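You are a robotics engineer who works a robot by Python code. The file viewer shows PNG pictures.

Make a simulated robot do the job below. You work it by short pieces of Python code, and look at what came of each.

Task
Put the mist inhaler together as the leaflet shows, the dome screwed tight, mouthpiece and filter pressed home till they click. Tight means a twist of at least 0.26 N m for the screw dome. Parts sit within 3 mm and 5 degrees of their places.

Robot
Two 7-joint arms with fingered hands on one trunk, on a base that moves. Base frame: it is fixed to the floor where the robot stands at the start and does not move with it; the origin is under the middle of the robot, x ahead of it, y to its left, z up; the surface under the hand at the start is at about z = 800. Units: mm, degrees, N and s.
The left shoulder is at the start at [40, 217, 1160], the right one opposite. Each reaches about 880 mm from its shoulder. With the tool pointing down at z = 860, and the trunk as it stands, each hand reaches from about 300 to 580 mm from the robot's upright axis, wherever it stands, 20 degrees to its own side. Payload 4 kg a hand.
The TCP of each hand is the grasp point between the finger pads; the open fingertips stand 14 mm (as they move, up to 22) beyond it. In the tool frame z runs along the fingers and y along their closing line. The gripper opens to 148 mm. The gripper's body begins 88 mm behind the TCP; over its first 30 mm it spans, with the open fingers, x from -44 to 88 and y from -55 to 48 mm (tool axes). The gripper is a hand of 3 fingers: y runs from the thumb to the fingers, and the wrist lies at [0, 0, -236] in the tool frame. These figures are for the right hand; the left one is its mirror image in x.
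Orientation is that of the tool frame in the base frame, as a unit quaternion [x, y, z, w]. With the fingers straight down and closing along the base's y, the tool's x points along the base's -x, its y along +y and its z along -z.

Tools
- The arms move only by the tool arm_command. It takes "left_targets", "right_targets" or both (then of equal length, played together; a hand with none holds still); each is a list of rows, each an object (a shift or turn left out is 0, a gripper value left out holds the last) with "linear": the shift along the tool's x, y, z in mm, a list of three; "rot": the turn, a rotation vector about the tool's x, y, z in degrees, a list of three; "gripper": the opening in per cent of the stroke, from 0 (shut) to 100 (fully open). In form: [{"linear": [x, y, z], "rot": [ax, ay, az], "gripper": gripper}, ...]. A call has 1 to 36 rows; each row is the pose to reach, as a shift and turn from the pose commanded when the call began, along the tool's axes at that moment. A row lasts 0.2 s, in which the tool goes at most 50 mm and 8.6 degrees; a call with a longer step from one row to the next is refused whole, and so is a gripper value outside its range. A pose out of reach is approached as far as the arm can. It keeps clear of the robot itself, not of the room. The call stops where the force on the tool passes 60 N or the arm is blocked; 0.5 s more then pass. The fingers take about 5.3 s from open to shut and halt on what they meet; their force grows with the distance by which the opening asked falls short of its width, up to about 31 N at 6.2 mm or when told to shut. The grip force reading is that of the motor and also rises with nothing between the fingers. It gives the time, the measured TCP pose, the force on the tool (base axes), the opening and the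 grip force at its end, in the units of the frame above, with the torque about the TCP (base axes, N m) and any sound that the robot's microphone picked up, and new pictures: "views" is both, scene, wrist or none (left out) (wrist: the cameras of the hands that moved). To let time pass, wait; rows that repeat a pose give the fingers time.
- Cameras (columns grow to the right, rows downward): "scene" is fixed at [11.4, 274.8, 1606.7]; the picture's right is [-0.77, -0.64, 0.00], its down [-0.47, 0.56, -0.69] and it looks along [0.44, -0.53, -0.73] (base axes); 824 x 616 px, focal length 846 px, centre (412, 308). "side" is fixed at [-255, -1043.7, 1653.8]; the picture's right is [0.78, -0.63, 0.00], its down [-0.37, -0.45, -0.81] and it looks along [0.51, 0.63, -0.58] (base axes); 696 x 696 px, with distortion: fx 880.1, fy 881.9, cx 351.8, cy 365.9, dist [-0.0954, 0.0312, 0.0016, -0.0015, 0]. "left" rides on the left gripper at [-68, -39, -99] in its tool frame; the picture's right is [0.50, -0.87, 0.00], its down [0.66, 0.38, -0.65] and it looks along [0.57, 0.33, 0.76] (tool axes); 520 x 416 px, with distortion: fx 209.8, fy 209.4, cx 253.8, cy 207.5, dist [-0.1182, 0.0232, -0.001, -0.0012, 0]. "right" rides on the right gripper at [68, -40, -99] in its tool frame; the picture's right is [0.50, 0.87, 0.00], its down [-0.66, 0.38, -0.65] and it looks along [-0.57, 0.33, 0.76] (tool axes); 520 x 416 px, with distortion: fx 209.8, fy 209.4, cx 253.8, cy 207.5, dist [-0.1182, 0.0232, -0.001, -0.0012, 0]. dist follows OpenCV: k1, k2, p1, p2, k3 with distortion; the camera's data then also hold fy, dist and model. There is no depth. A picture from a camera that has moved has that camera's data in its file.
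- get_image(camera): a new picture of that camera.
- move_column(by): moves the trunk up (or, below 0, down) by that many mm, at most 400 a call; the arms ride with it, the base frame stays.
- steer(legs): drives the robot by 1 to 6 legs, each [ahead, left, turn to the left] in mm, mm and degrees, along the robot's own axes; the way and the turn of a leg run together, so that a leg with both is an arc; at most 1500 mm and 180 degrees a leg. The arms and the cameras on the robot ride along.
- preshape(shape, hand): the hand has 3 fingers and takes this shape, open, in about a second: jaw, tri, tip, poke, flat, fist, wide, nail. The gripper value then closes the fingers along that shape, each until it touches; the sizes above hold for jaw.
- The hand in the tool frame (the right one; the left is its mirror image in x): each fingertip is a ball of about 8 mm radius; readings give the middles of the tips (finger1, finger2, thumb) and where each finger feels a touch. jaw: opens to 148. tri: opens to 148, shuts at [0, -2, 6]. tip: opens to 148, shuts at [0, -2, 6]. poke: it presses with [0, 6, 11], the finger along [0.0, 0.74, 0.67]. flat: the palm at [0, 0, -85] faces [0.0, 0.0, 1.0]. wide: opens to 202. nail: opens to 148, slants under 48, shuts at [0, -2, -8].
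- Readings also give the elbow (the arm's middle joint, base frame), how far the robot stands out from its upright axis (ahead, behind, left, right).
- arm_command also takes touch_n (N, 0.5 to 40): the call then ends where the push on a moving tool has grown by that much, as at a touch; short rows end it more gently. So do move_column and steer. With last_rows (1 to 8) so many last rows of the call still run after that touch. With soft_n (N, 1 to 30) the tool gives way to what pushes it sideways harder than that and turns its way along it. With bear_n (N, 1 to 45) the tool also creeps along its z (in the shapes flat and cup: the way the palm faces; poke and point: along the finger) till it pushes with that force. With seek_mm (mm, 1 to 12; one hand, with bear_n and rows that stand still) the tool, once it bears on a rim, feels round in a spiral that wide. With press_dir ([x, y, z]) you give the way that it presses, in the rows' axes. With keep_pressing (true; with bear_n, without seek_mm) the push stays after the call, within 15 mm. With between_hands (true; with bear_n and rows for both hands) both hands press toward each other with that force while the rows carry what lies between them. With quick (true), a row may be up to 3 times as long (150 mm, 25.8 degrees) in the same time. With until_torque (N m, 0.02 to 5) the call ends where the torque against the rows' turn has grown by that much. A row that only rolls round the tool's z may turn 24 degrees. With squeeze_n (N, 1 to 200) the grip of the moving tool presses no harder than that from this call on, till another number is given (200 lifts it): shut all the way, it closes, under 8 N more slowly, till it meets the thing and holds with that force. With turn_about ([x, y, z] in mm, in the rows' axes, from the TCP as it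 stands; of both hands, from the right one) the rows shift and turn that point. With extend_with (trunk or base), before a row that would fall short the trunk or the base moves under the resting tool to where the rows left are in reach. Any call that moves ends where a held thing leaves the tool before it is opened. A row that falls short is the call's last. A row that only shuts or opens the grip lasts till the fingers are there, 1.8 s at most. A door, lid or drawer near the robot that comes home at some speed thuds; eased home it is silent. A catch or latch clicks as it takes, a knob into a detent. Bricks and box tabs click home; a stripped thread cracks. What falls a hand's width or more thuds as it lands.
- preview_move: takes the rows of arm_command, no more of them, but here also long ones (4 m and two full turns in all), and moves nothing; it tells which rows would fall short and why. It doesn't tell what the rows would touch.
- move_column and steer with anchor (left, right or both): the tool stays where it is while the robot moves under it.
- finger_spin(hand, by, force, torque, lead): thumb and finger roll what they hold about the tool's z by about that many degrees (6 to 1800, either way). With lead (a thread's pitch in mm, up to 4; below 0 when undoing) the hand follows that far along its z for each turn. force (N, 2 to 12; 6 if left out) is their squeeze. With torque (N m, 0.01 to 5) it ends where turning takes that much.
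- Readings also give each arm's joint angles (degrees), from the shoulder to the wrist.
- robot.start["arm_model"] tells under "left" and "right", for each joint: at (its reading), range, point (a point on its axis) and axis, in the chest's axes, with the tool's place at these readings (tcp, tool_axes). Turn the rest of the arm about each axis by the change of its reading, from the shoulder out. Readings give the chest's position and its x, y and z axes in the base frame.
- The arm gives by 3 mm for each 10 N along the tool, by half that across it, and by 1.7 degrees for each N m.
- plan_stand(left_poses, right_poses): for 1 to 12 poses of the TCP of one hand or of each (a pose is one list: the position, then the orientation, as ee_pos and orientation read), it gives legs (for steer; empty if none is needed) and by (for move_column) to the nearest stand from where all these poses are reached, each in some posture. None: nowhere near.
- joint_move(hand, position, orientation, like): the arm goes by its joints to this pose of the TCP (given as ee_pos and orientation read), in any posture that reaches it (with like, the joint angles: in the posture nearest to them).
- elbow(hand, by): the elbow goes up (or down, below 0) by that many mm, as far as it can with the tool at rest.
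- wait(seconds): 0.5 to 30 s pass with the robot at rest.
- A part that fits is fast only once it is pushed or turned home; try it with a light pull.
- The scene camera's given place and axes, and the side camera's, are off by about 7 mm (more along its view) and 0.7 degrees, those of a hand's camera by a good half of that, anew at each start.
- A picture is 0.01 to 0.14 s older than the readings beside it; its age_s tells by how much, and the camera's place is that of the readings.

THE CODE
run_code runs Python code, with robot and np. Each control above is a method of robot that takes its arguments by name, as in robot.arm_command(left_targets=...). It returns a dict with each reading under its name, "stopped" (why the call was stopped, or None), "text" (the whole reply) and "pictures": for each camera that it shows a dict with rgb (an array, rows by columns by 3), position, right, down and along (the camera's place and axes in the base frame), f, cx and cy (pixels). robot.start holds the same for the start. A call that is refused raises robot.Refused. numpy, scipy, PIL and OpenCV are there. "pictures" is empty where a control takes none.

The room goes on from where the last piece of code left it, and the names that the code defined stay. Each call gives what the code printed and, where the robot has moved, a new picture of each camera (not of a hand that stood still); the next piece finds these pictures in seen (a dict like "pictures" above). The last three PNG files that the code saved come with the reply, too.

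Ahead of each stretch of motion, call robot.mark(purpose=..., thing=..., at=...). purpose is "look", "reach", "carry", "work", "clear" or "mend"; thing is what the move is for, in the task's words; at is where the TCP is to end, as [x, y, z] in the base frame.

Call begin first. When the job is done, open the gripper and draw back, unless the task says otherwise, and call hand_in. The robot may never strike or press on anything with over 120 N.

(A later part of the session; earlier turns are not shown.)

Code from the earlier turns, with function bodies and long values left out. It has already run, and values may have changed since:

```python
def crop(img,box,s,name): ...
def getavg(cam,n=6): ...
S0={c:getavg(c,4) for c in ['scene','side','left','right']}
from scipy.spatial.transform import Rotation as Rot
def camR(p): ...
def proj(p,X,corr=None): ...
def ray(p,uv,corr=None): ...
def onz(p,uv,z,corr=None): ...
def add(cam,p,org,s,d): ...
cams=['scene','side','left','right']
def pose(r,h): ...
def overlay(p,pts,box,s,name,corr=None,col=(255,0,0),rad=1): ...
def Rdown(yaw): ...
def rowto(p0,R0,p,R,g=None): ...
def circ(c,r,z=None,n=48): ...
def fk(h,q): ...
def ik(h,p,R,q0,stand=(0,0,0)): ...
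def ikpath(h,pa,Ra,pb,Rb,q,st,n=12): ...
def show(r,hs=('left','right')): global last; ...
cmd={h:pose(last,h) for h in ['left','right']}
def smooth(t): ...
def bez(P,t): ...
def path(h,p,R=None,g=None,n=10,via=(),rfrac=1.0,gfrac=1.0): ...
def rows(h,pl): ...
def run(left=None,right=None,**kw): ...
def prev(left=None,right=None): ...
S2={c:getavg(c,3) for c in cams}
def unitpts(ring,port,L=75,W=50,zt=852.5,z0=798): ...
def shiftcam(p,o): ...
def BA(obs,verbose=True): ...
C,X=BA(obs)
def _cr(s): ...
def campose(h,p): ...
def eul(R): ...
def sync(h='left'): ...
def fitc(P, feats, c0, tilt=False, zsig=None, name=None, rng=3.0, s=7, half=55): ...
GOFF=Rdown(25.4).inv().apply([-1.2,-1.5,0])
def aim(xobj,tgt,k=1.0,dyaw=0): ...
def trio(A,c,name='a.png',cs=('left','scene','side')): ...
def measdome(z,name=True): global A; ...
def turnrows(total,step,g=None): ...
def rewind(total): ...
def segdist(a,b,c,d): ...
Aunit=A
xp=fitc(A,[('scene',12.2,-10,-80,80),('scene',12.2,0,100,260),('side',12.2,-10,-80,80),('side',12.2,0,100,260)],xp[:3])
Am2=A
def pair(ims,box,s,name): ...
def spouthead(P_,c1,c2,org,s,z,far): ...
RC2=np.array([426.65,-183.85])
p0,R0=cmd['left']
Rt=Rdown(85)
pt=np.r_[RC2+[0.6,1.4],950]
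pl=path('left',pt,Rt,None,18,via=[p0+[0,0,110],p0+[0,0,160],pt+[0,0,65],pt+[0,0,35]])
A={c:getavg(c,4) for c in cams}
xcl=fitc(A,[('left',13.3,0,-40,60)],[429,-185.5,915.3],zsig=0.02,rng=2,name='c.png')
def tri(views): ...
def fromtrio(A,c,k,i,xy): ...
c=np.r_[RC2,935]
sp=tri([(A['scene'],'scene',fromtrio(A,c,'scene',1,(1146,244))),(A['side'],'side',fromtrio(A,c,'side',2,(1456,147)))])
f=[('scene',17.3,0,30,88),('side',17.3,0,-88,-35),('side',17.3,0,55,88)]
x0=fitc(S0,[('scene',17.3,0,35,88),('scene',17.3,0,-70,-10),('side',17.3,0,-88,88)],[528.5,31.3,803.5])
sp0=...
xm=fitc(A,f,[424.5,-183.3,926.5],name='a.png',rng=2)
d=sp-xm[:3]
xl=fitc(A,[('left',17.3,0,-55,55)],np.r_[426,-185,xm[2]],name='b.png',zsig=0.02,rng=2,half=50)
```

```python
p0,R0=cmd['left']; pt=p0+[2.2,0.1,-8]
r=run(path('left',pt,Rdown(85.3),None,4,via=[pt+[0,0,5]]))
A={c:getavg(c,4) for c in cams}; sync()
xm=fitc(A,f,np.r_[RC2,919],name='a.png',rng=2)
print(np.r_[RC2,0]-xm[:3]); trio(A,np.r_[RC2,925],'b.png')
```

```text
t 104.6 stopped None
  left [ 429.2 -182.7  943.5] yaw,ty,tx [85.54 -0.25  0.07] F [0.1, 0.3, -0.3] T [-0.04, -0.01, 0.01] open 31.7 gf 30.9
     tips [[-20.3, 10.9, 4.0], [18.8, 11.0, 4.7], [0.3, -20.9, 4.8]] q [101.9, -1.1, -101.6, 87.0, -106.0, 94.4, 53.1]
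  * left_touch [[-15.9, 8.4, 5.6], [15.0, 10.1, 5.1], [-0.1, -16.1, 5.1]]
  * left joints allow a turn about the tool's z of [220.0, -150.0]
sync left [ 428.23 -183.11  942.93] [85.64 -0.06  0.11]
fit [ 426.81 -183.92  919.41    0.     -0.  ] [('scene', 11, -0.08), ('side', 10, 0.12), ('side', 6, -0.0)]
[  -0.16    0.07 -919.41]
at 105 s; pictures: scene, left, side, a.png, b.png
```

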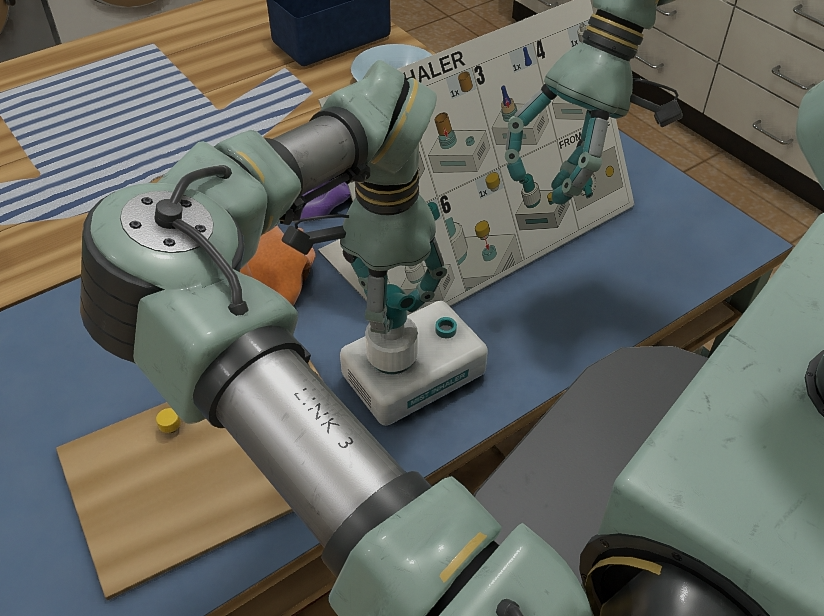

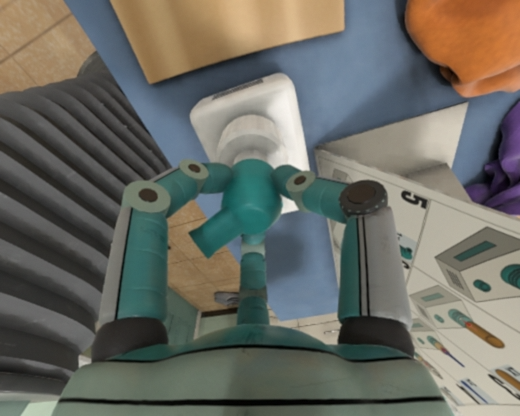

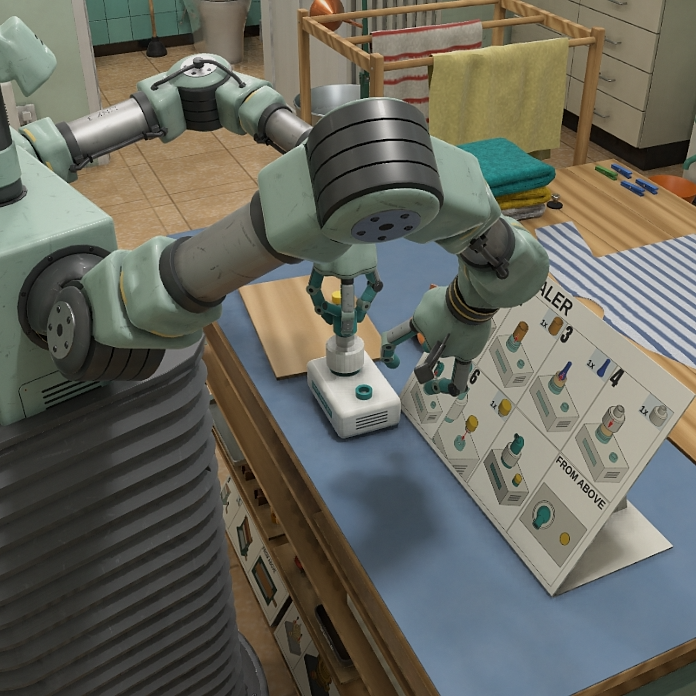

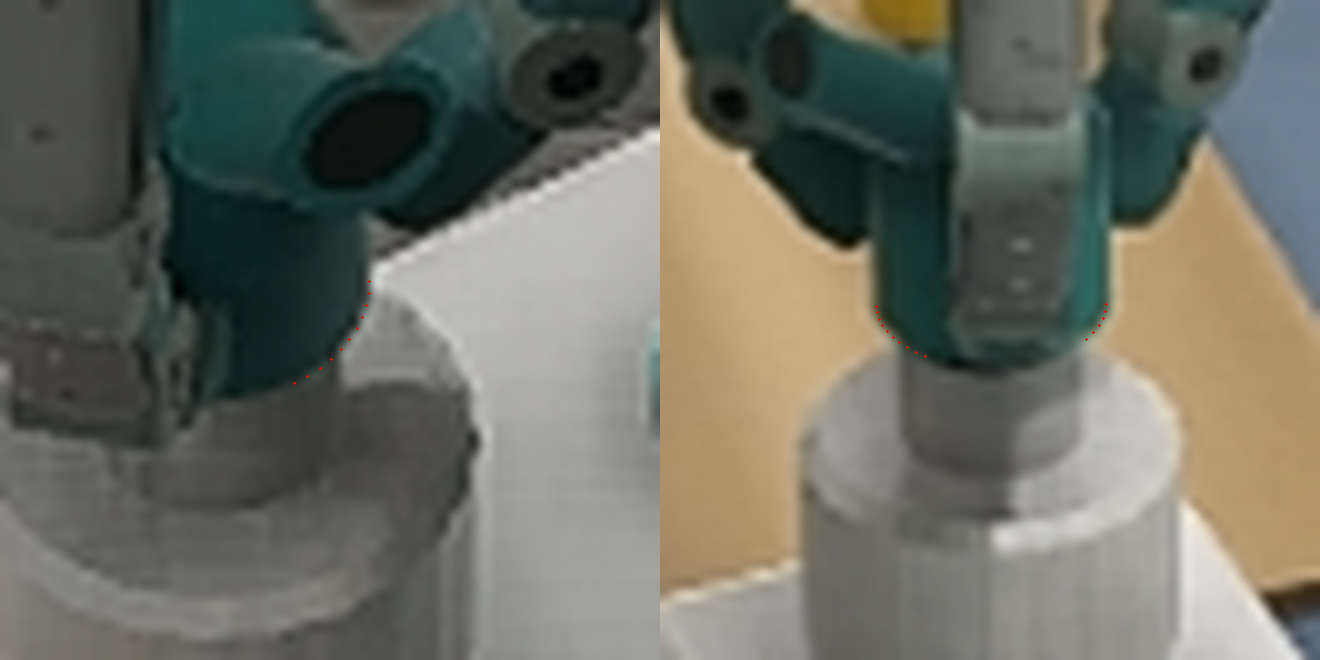

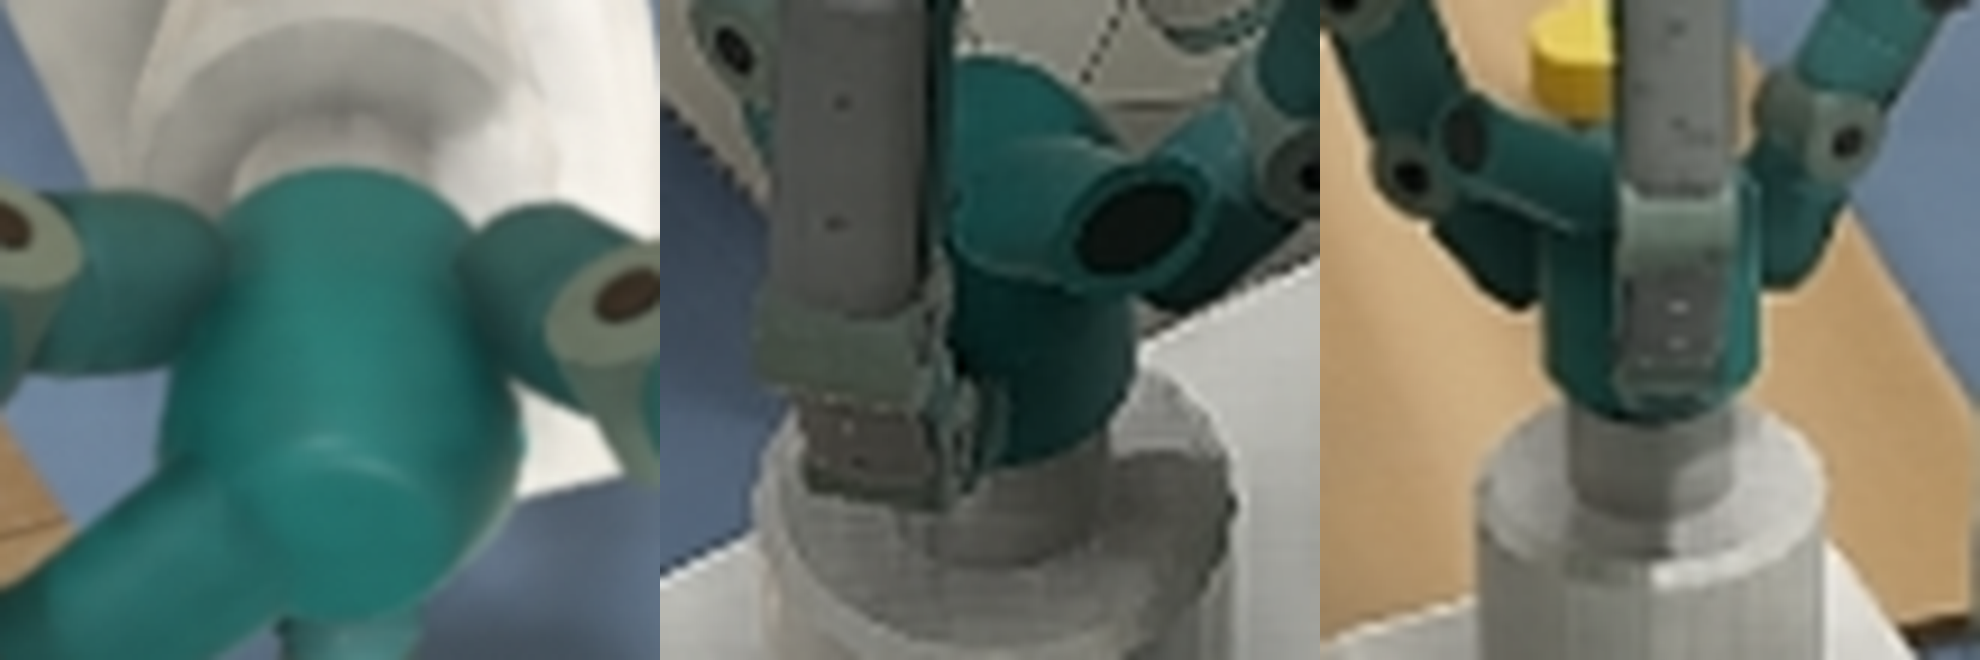

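```python
p0,R0=cmd['left']
robot.mark(purpose='work',thing='mouthpiece',at=list(p0-[0,0,21]))
r=run([(p0,R0,None)]*8,bear_n=5)
A={c:getavg(c,4) for c in cams}; sync()
xm=fitc(A,f,np.r_[RC2,cmd['left'][0][2]-23.5],name='a.png',rng=2)
c=np.r_[RC2,925]; trio(A,c,'b.png')
```

```text
t 106.4 stopped None
  left [ 428.2 -182.5  931.1] yaw,ty,tx [85.54 -0.08  0.08] F [-1.3, 1.7, 4.2] T [0.02, 0.03, 0.0] open 31.8 gf 30.8
     tips [[-20.3, 10.9, 4.0], [19.0, 11.1, 5.3], [0.4, -21.6, 3.5]] q [100.8, -1.3, -102.2, 86.9, -106.7, 93.5, 53.8]
  * left_mean force [0.03, 0.0, 1.0]
  * left_touch [[-16.3, 9.1, 5.1], [15.7, 9.6, 5.2], [-0.5, -16.1, 3.9]]
  * right_mean force [0.21, 0.17, -0.06]
  * left joints allow a turn about the tool's z of [220.0, -150.0]
sync left [ 428.04 -182.86  931.31] [85.62 -0.14  0.08]
fit [ 426.78 -183.21  907.77   -0.      0.  ] [('scene', 11, -0.11), ('side', 10, 0.14), ('side', 6, 0.05)]
at 106 s; pictures: scene, left, side, a.png, b.png
```

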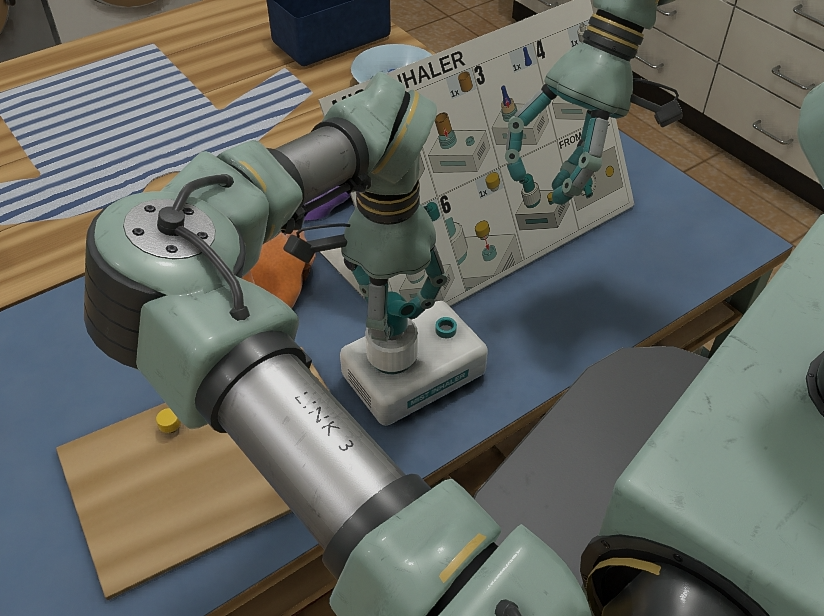

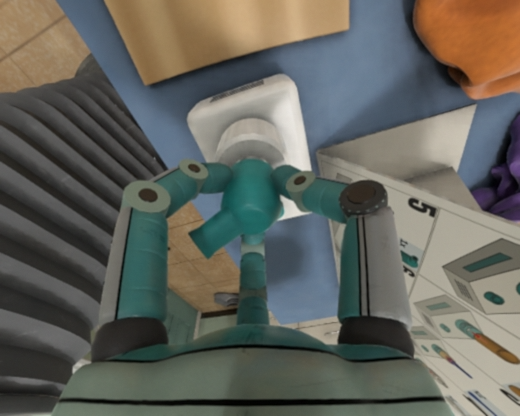

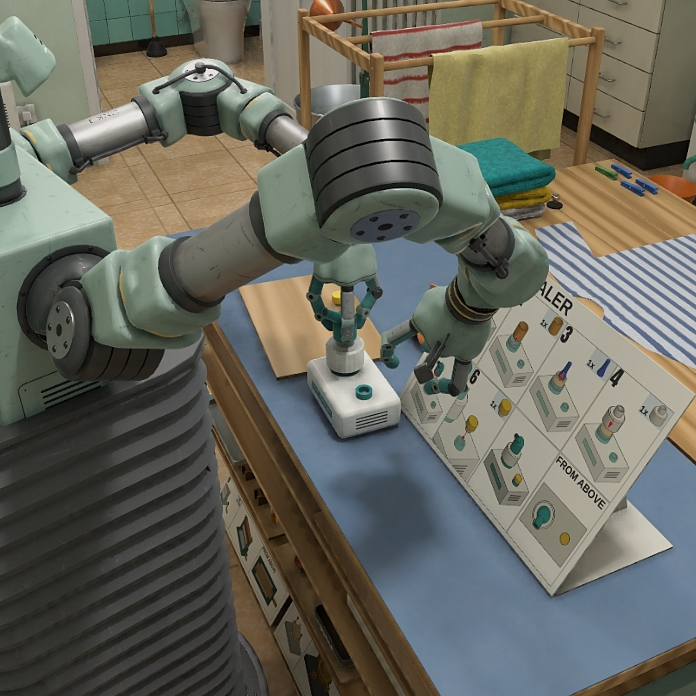

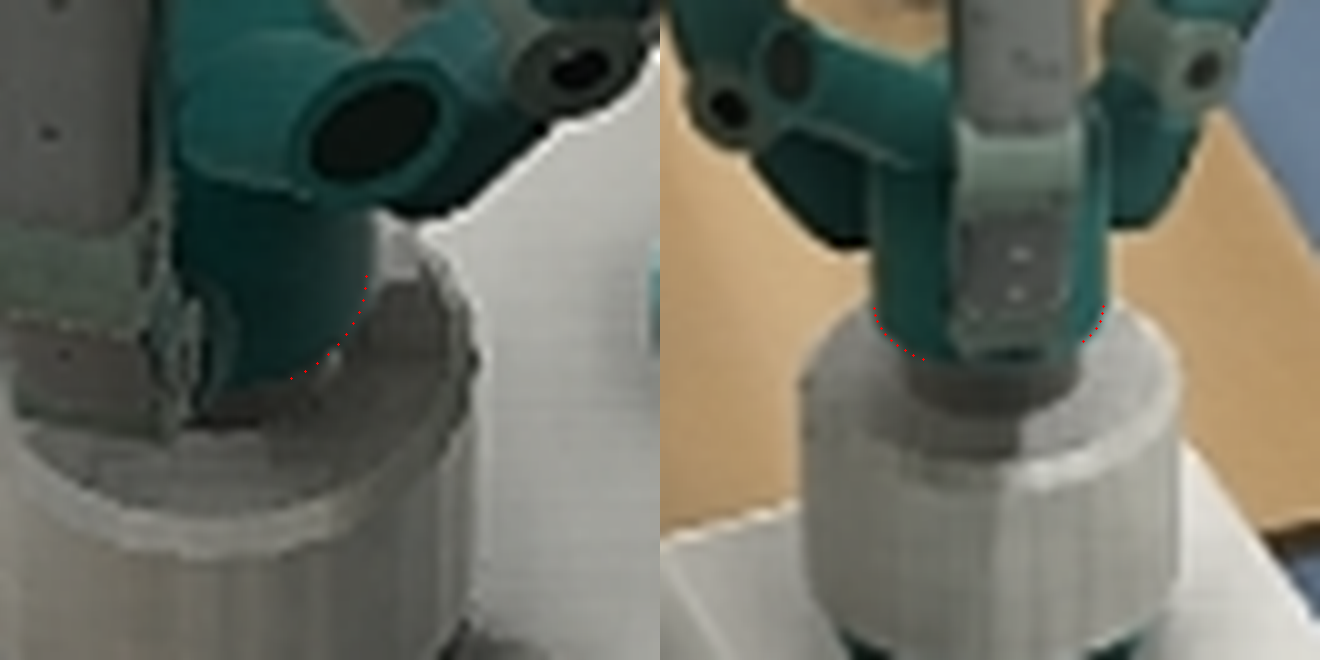

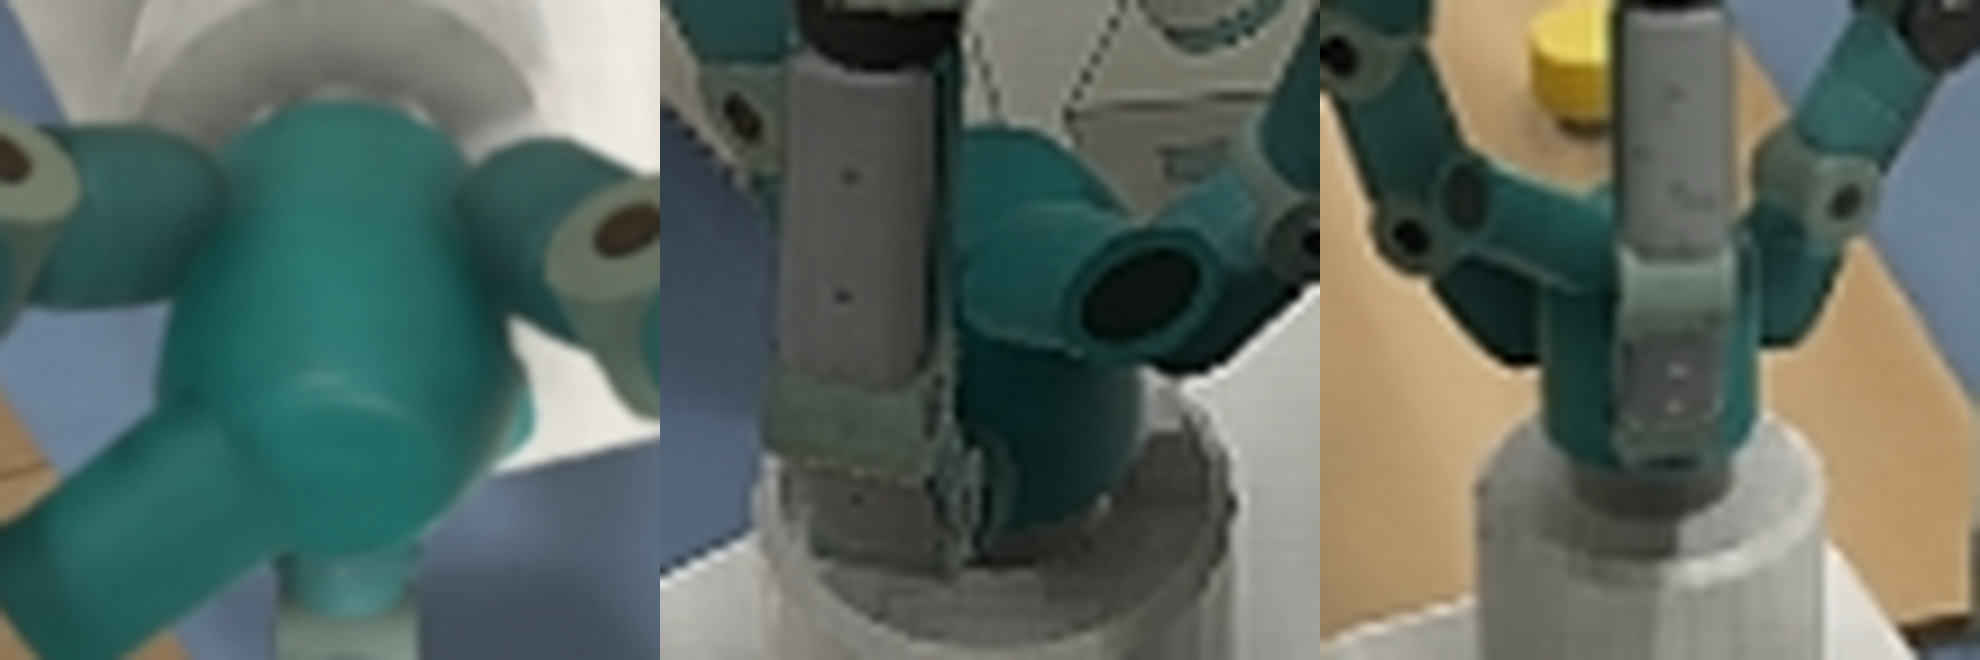

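```python
sp=tri([(A['scene'],'scene',fromtrio(A,c,'scene',1,(1142,294))),(A['side'],'side',fromtrio(A,c,'side',2,(1466,195)))])
d=sp-np.r_[RC2,xm[2]]; hd=np.degrees(np.arctan2(d[1],d[0])); print(d,hd,np.linalg.norm(d[:2]))
if abs(hd-163.4)<2.5:
    p0,R0=cmd['left']
    r=run([(p0,R0,None)]*8,bear_n=18)
    A={c:getavg(c,4) for c in cams}; sync()
    xm=fitc(A,f,np.r_[RC2,cmd['left'][0][2]-23],name='a.png',rng=2)
    c=np.r_[RC2,925]; trio(A,c,'b.png')
```

```text
[-30.65   8.48  51.86] 164.53166432802587 31.797098652260896
t 108.3 stopped None
  left [ 428.7 -184.1  919.5] yaw,ty,tx [85.7  -0.24 -0.09] F [-2.9, 2.8, 10.6] T [0.02, 0.05, 0.01] open 32.3 gf 31.2
     tips [[-20.3, 10.9, 4.0], [19.0, 11.5, 4.3], [0.4, -21.6, 3.5]] q [99.5, -1.4, -102.9, 86.8, -107.5, 92.6, 54.4]
  * left_mean force [-1.47, 1.45, 8.38]
  * left_touch [[-15.5, 9.1, 4.4], [14.6, 10.2, 5.5], [0.0, -15.8, 4.5]]
  * right_mean force [0.04, 0.12, -0.33]
  * left joints allow a turn about the tool's z of [220.0, -140.0]
  * heard snap
sync left [ 428.21 -182.94  919.51] [85.7  -0.19  0.12]
fit [ 426.02 -184.66  897.23   -0.     -0.  ] [('scene', 11, 0.07), ('side', 10, -0.08), ('side', 6, -0.03)]
at 108 s; pictures: scene, left, side, a.png, b.png
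```

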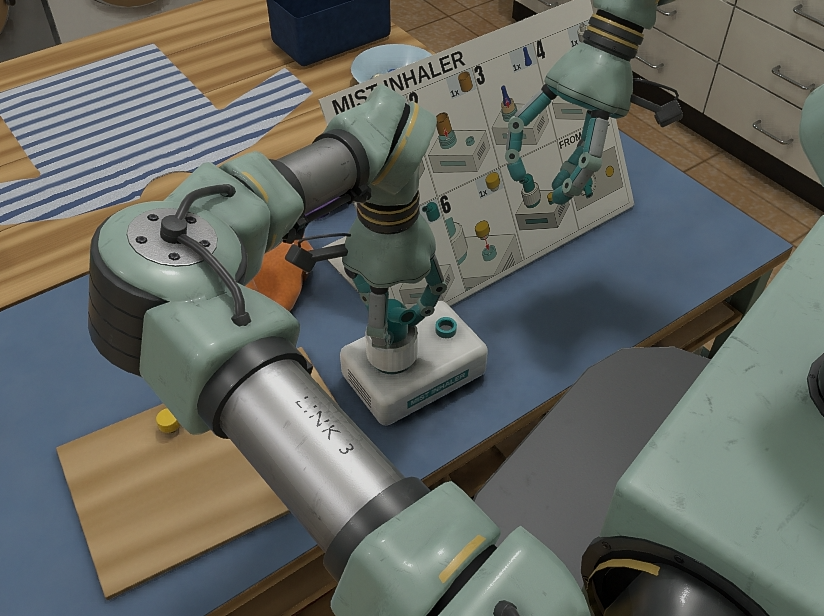

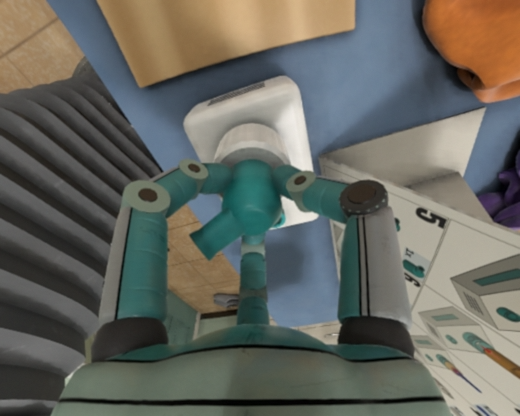

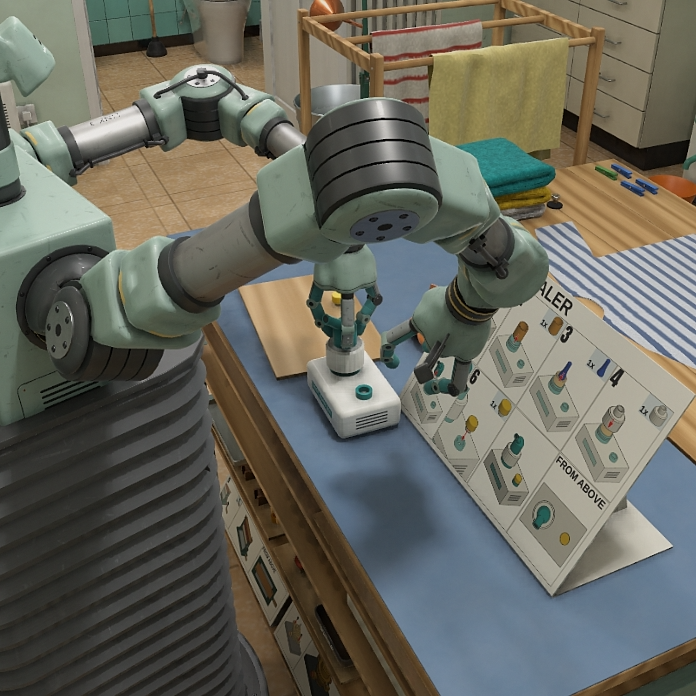

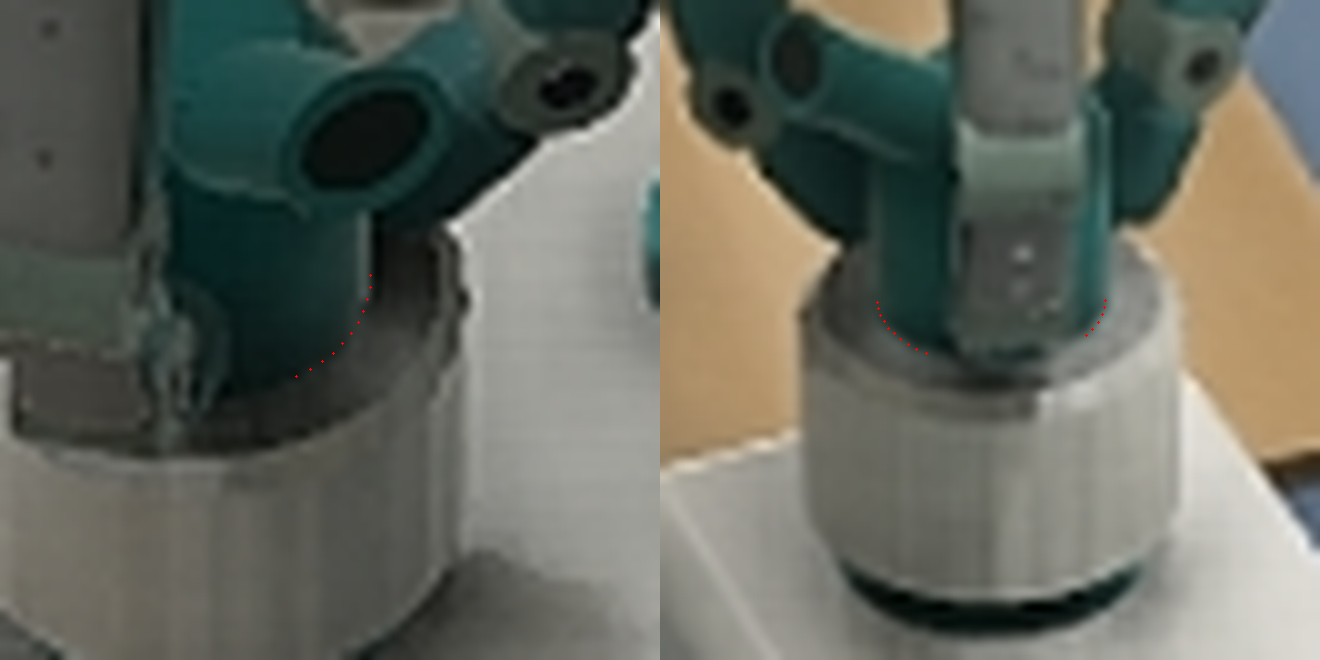

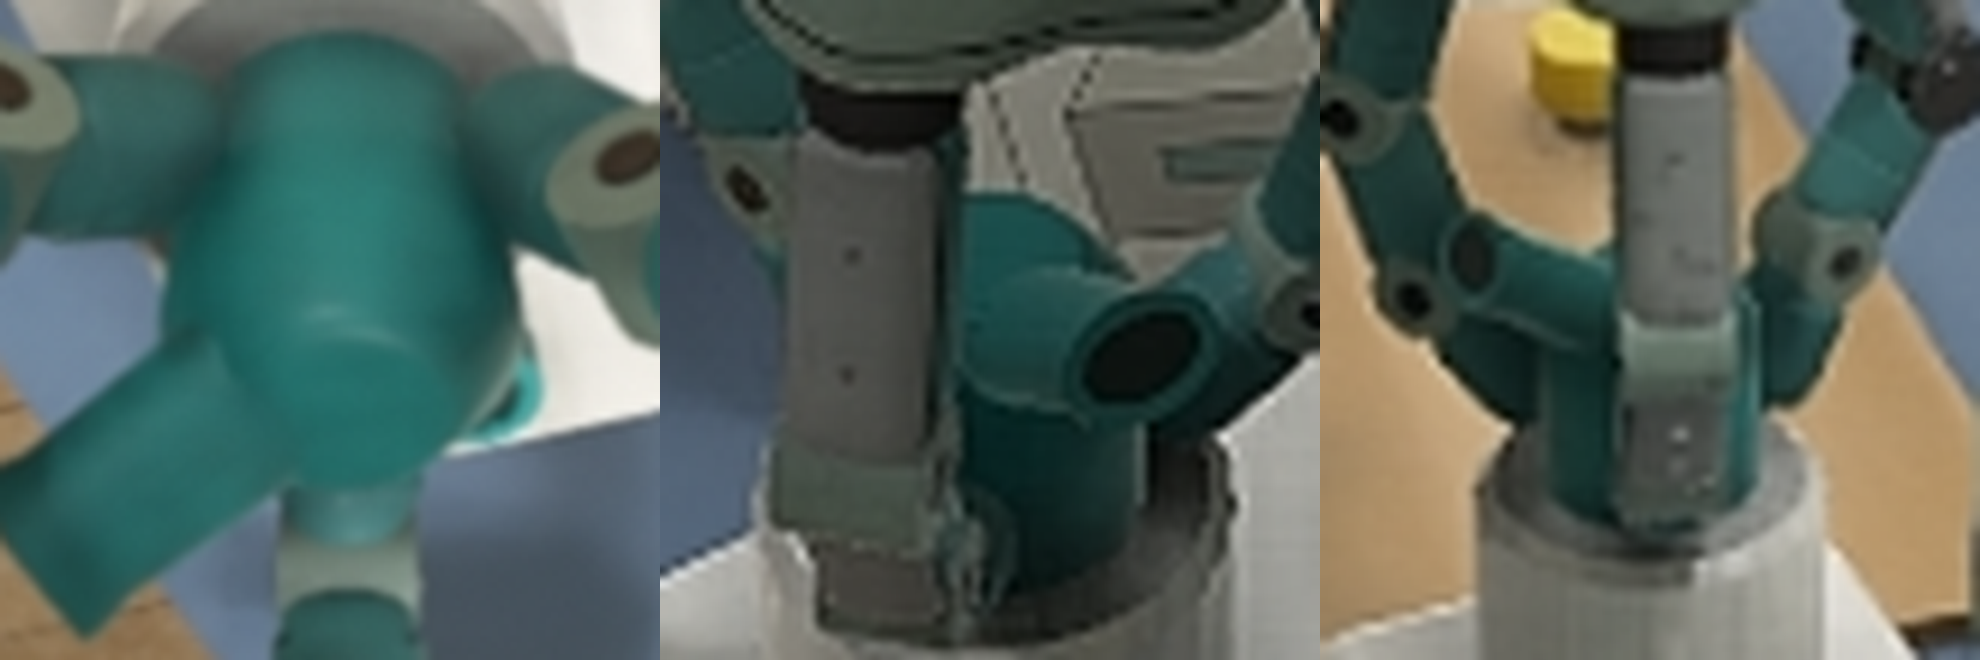

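```python
sp=tri([(A['scene'],'scene',fromtrio(A,c,'scene',1,(1142,355))),(A['side'],'side',fromtrio(A,c,'side',2,(1472,251)))])
d=sp-np.r_[RC2,xm[2]]; print(d,np.degrees(np.arctan2(d[1],d[0])),np.linalg.norm(d[:2]))
p0,R0=cmd['left']
r=run([(p0,R0,None)]*5,bear_n=4,press_dir=[0,0,-1])
A={c:getavg(c,3) for c in cams}; sync()
xm=fitc(A,f,np.r_[RC2,897.5],name='a.png',rng=2)
```

```text
[-30.14   8.08  51.65] 164.99264850877728 31.20463645259575
t 109.7 stopped None
  left [ 428.8 -182.7  921.9] yaw,ty,tx [85.7  -0.24 -0.09] F [0.3, 0.6, -6.5] T [-0.03, 0.01, -0.03] open 32.1 gf 30.9
     tips [[-19.2, 10.5, 4.6], [19.0, 11.5, 4.3], [-0.4, -21.8, 4.4]] q [99.9, -1.2, -102.7, 87.2, -107.3, 92.7, 54.4]
  * left_mean force [-0.42, 0.67, -3.79]
  * left_touch [[-15.3, 9.2, 5.4], [15.1, 9.0, 4.2], [0.2, -17.2, 5.1]]
  * right_mean force [-0.01, -0.17, -0.12]
  * left joints allow a turn about the tool's z of [220.0, -140.0]
sync left [ 429.38 -182.67  922.2 ] [85.73 -0.2   0.12]
fit [ 427.14 -184.38  899.18   -0.     -0.  ] [('scene', 6, 0.02), ('side', 10, 0.01), ('side', 6, 0.02)]
at 110 s; pictures: scene, left, side, a.png
```

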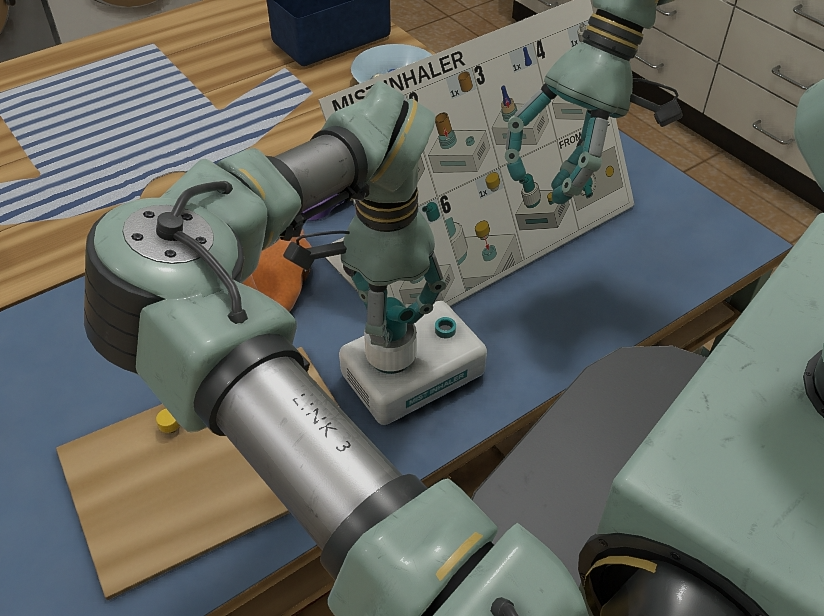

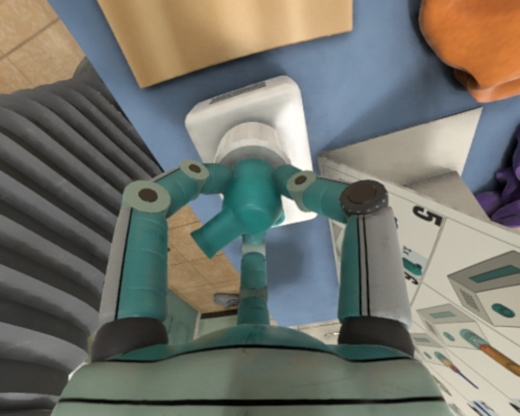

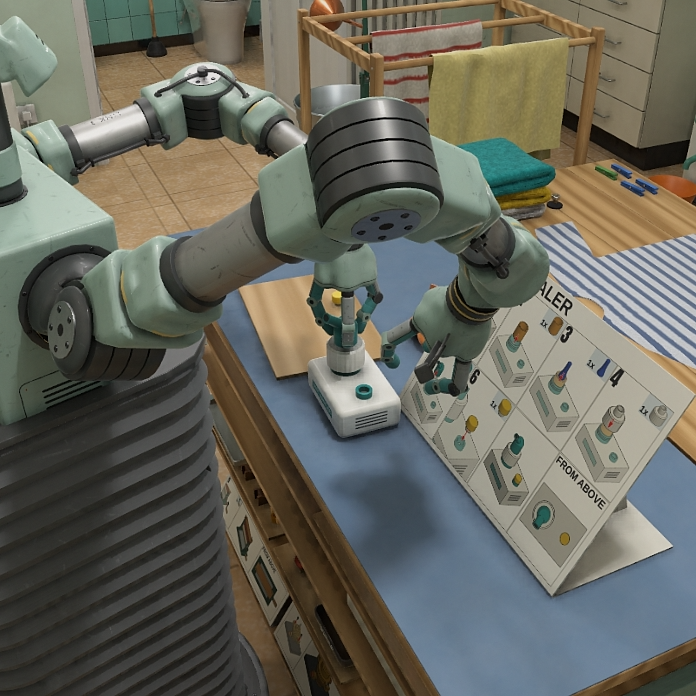

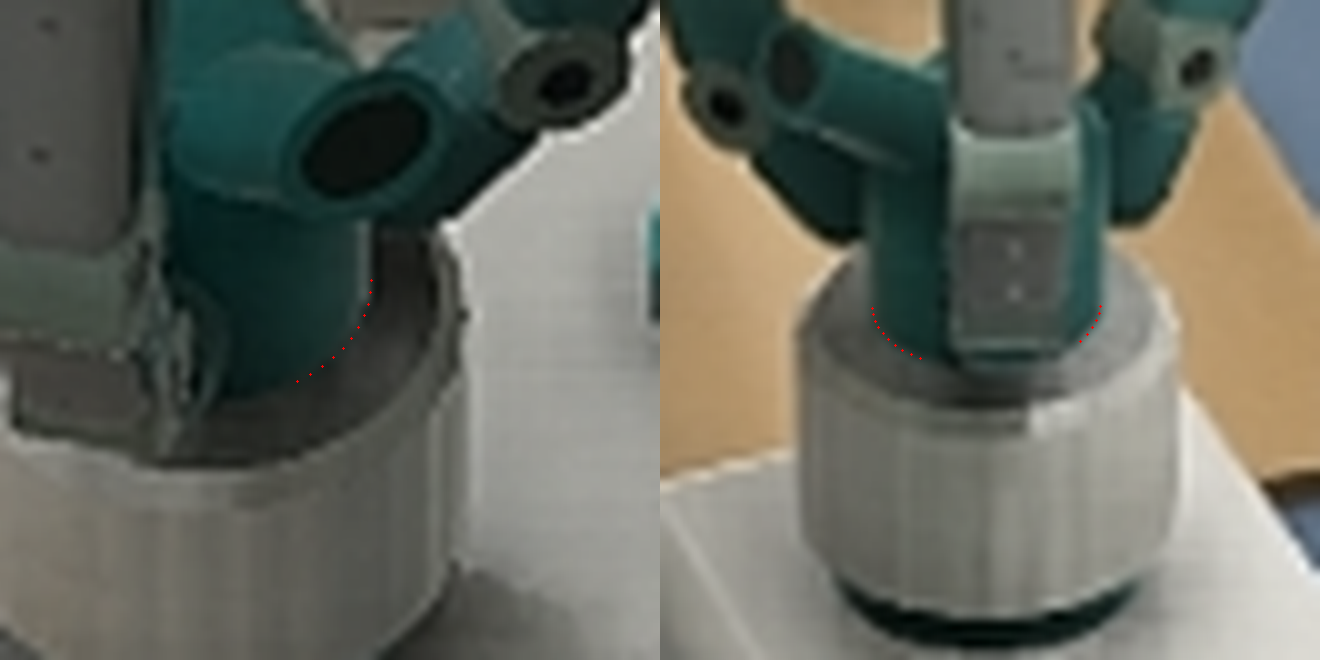

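```python
p0,R0=cmd['left']; p1=p0-[0,0,4]
robot.mark(purpose='clear',thing='mouthpiece',at=list(p0-[0,0,2]))
r=run([(p0-[0,0,2.5],R0,None),(p1,R0,None),(p1,R0,33)])
sync(); p0,R0=cmd['left']
Rt=Rdown(30); pt=np.array([579.5,27,850])
n=17
pl=path('left',pt,Rt,None,n,via=[p0+[0,0,75],p0+[0,0,100],p0+[0,0,100],pt+[0,0,130],pt+[0,0,50]])
gs=np.interp(range(n),[0,7,12],[33,33,26]); fr=np.interp(range(n),[0,4,5,13,14,15],[0,0,.04,.9,.98,1])
rv=(R0.inv()*Rt).as_rotvec()
pl=[(p,R0*Rot.from_rotvec(rv*f_),g) for (p,R,_),g,f_ in zip(pl,gs,fr)]
print(np.array([np.r_[p,eul(R)[0],g] for p,R,g in pl]).round(), max(np.linalg.norm(a[0]-b[0]) for a,b in zip(pl,pl[1:])))
```

```text
t 111.1 stopped None
  left [ 429.4 -182.6  921.9] yaw,ty,tx [85.54 -0.25  0.07] F [-0.2, -0.1, -0.1] T [-0.01, 0.0, -0.01] open 51.1 gf 0.0
     tips [[-27.6, 15.6, 4.8], [27.8, 15.8, 5.2], [0.1, -31.3, 5.2]] q [99.8, -1.3, -102.8, 87.2, -107.4, 92.6, 54.5]
  * left joints allow a turn about the tool's z of [220.0, -140.0]
sync left [ 429.08 -183.15  921.59] [85.6  -0.3   0.07]
[[ 429. -183.  926.   86.   33.]
 [ 429. -183.  938.   86.   33.]
 [ 429. -183.  954.   86.   33.]
 [ 430. -182.  971.   86.   33.]
 [ 432. -179.  986.   86.   33.]
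 [ 438. -171.  997.   83.   33.]
 [ 450. -154. 1002.   77.   33.]
 [ 469. -127.  998.   71.   33.]
 [ 494.  -93.  987.   65.   32.]
 [ 521.  -55.  969.   59.   30.]
 [ 545.  -21.  947.   53.   29.]
 [ 563.    4.  921.   48.   27.]
 [ 574.   19.  897.   42.   26.]
 [ 578.   25.  877.   36.   26.]
 [ 579.   27.  862.   31.   26.]
 [ 579.   27.  853.   30.   26.]
 [ 580.   27.  850.   30.   26.]] 49.564890018227835
at 111 s; pictures: scene, left, side
```

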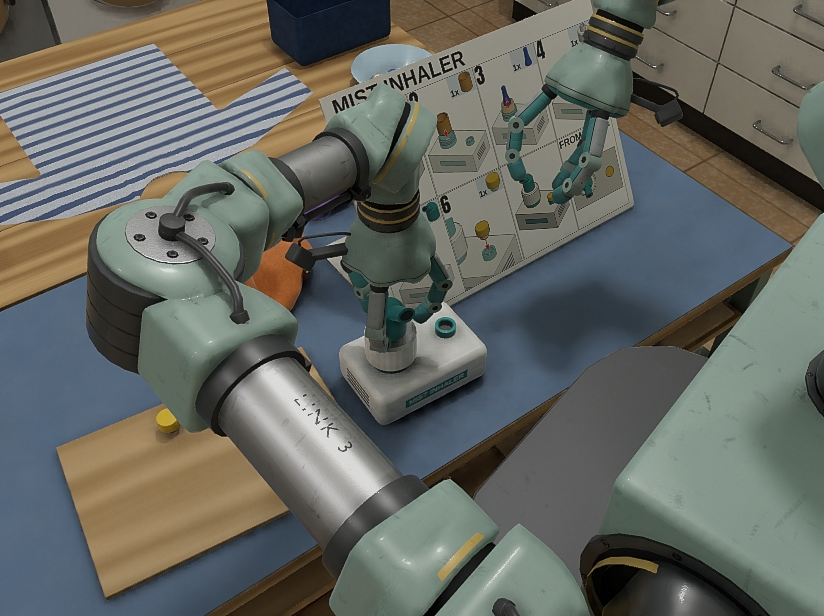

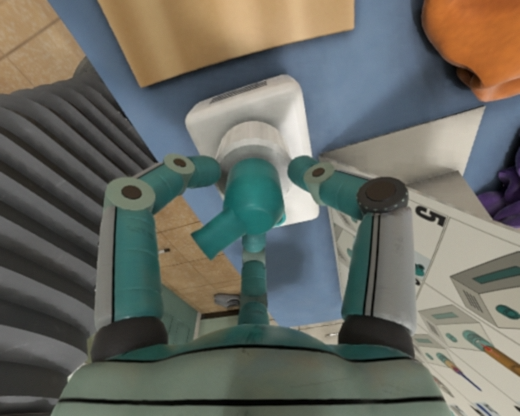

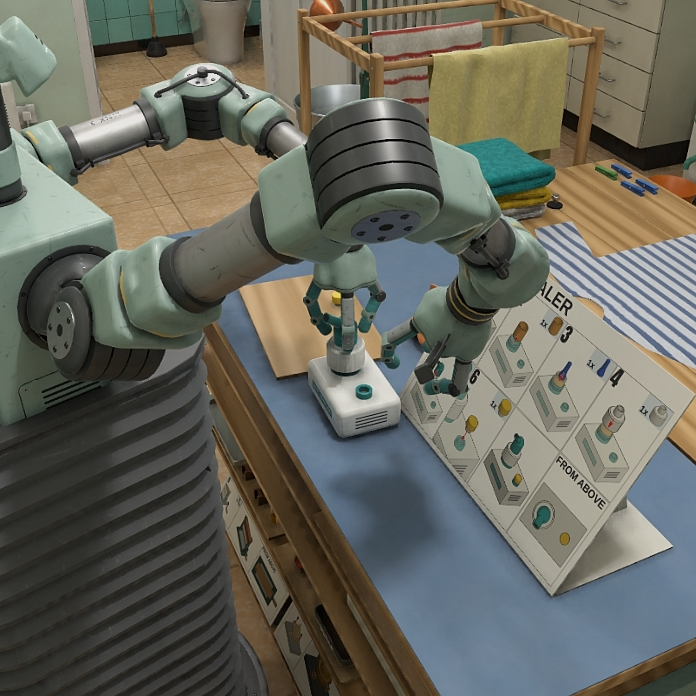

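```python
robot.mark(purpose='reach',thing='filter',at=[579.5,27,824])
if prev(pl): r=run(pl)
A={c:getavg(c,4) for c in cams}; sync(); Aunit2=A
xp=fitc(A,[('scene',12.2,-10,-80,80),('scene',12.2,0,100,260),('side',12.2,-10,-80,80),('side',12.2,0,100,260)],xp[:3])
xd=fitc(A,[('scene',29,0,-80,80),('side',29,0,-80,80)],np.r_[RC2,860.8])
xm=fitc(A,[('scene',17.3,0,-85,85),('side',17.3,0,-85,85)],np.r_[RC2,897.5])
c=np.r_[RC2,915]; trio(A,c,'a.png',cs=('right','scene','side'))
xf=fitc(A,[('left',12.3,0,95,265),('side',12.3,0,100,260),('side',12.3,-12,-80,80),('left',12.3,-12,-70,70)],[578.5,26,823.5],name='b.png')
print('grip axis',cmd['left'][0]+cmd['left'][1].apply(GOFF))
```

```text
every row is in reach
left fingertips at the last pose, as now bent (base frame): [[596.0, 55.0, 843.0], [547.0, 27.0, 843.0], [595.0, 0.0, 843.0]]
t 115.0 stopped None
  left [579.1  28.1 848.4] yaw,ty,tx [30.02  0.22 -0.06] F [0.1, 0.1, 0.0] T [0.02, -0.05, -0.02] open 37.5 gf 0.0
     tips [[-22.9, 12.8, 6.4], [23.4, 14.1, 5.9], [0.3, -27.5, 5.7]] q [93.6, 16.6, -112.9, 66.8, -102.2, 84.7, -36.9]
  * left joints allow a turn about the tool's z of [130.0, -230.0]
sync left [577.91  27.11 848.17] [29.99  0.2   0.02]
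fit [ 405.23 -255.02  860.76    0.     -0.  ] [('scene', 32, 0.05), ('scene', 32, 0.2), ('side', 32, 0.15), ('side', 32, 0.01)]
fit [ 427.99 -183.47  860.84    0.     -0.  ] [('scene', 31, -0.11), ('side', 31, 0.05)]
fit [ 427.96 -183.58  898.57    0.      0.  ] [('scene', 34, 0.04), ('side', 34, 0.06)]
fit [577.18  24.98 825.08   0.     0.  ] [('left', 34, 0.13), ('side', 32, 0.0), ('side', 30, 0.16), ('left', 27, 0.12)]
grip axis [576.83  25.52 848.18]
at 115 s; pictures: scene, left, side, a.png, b.png
```

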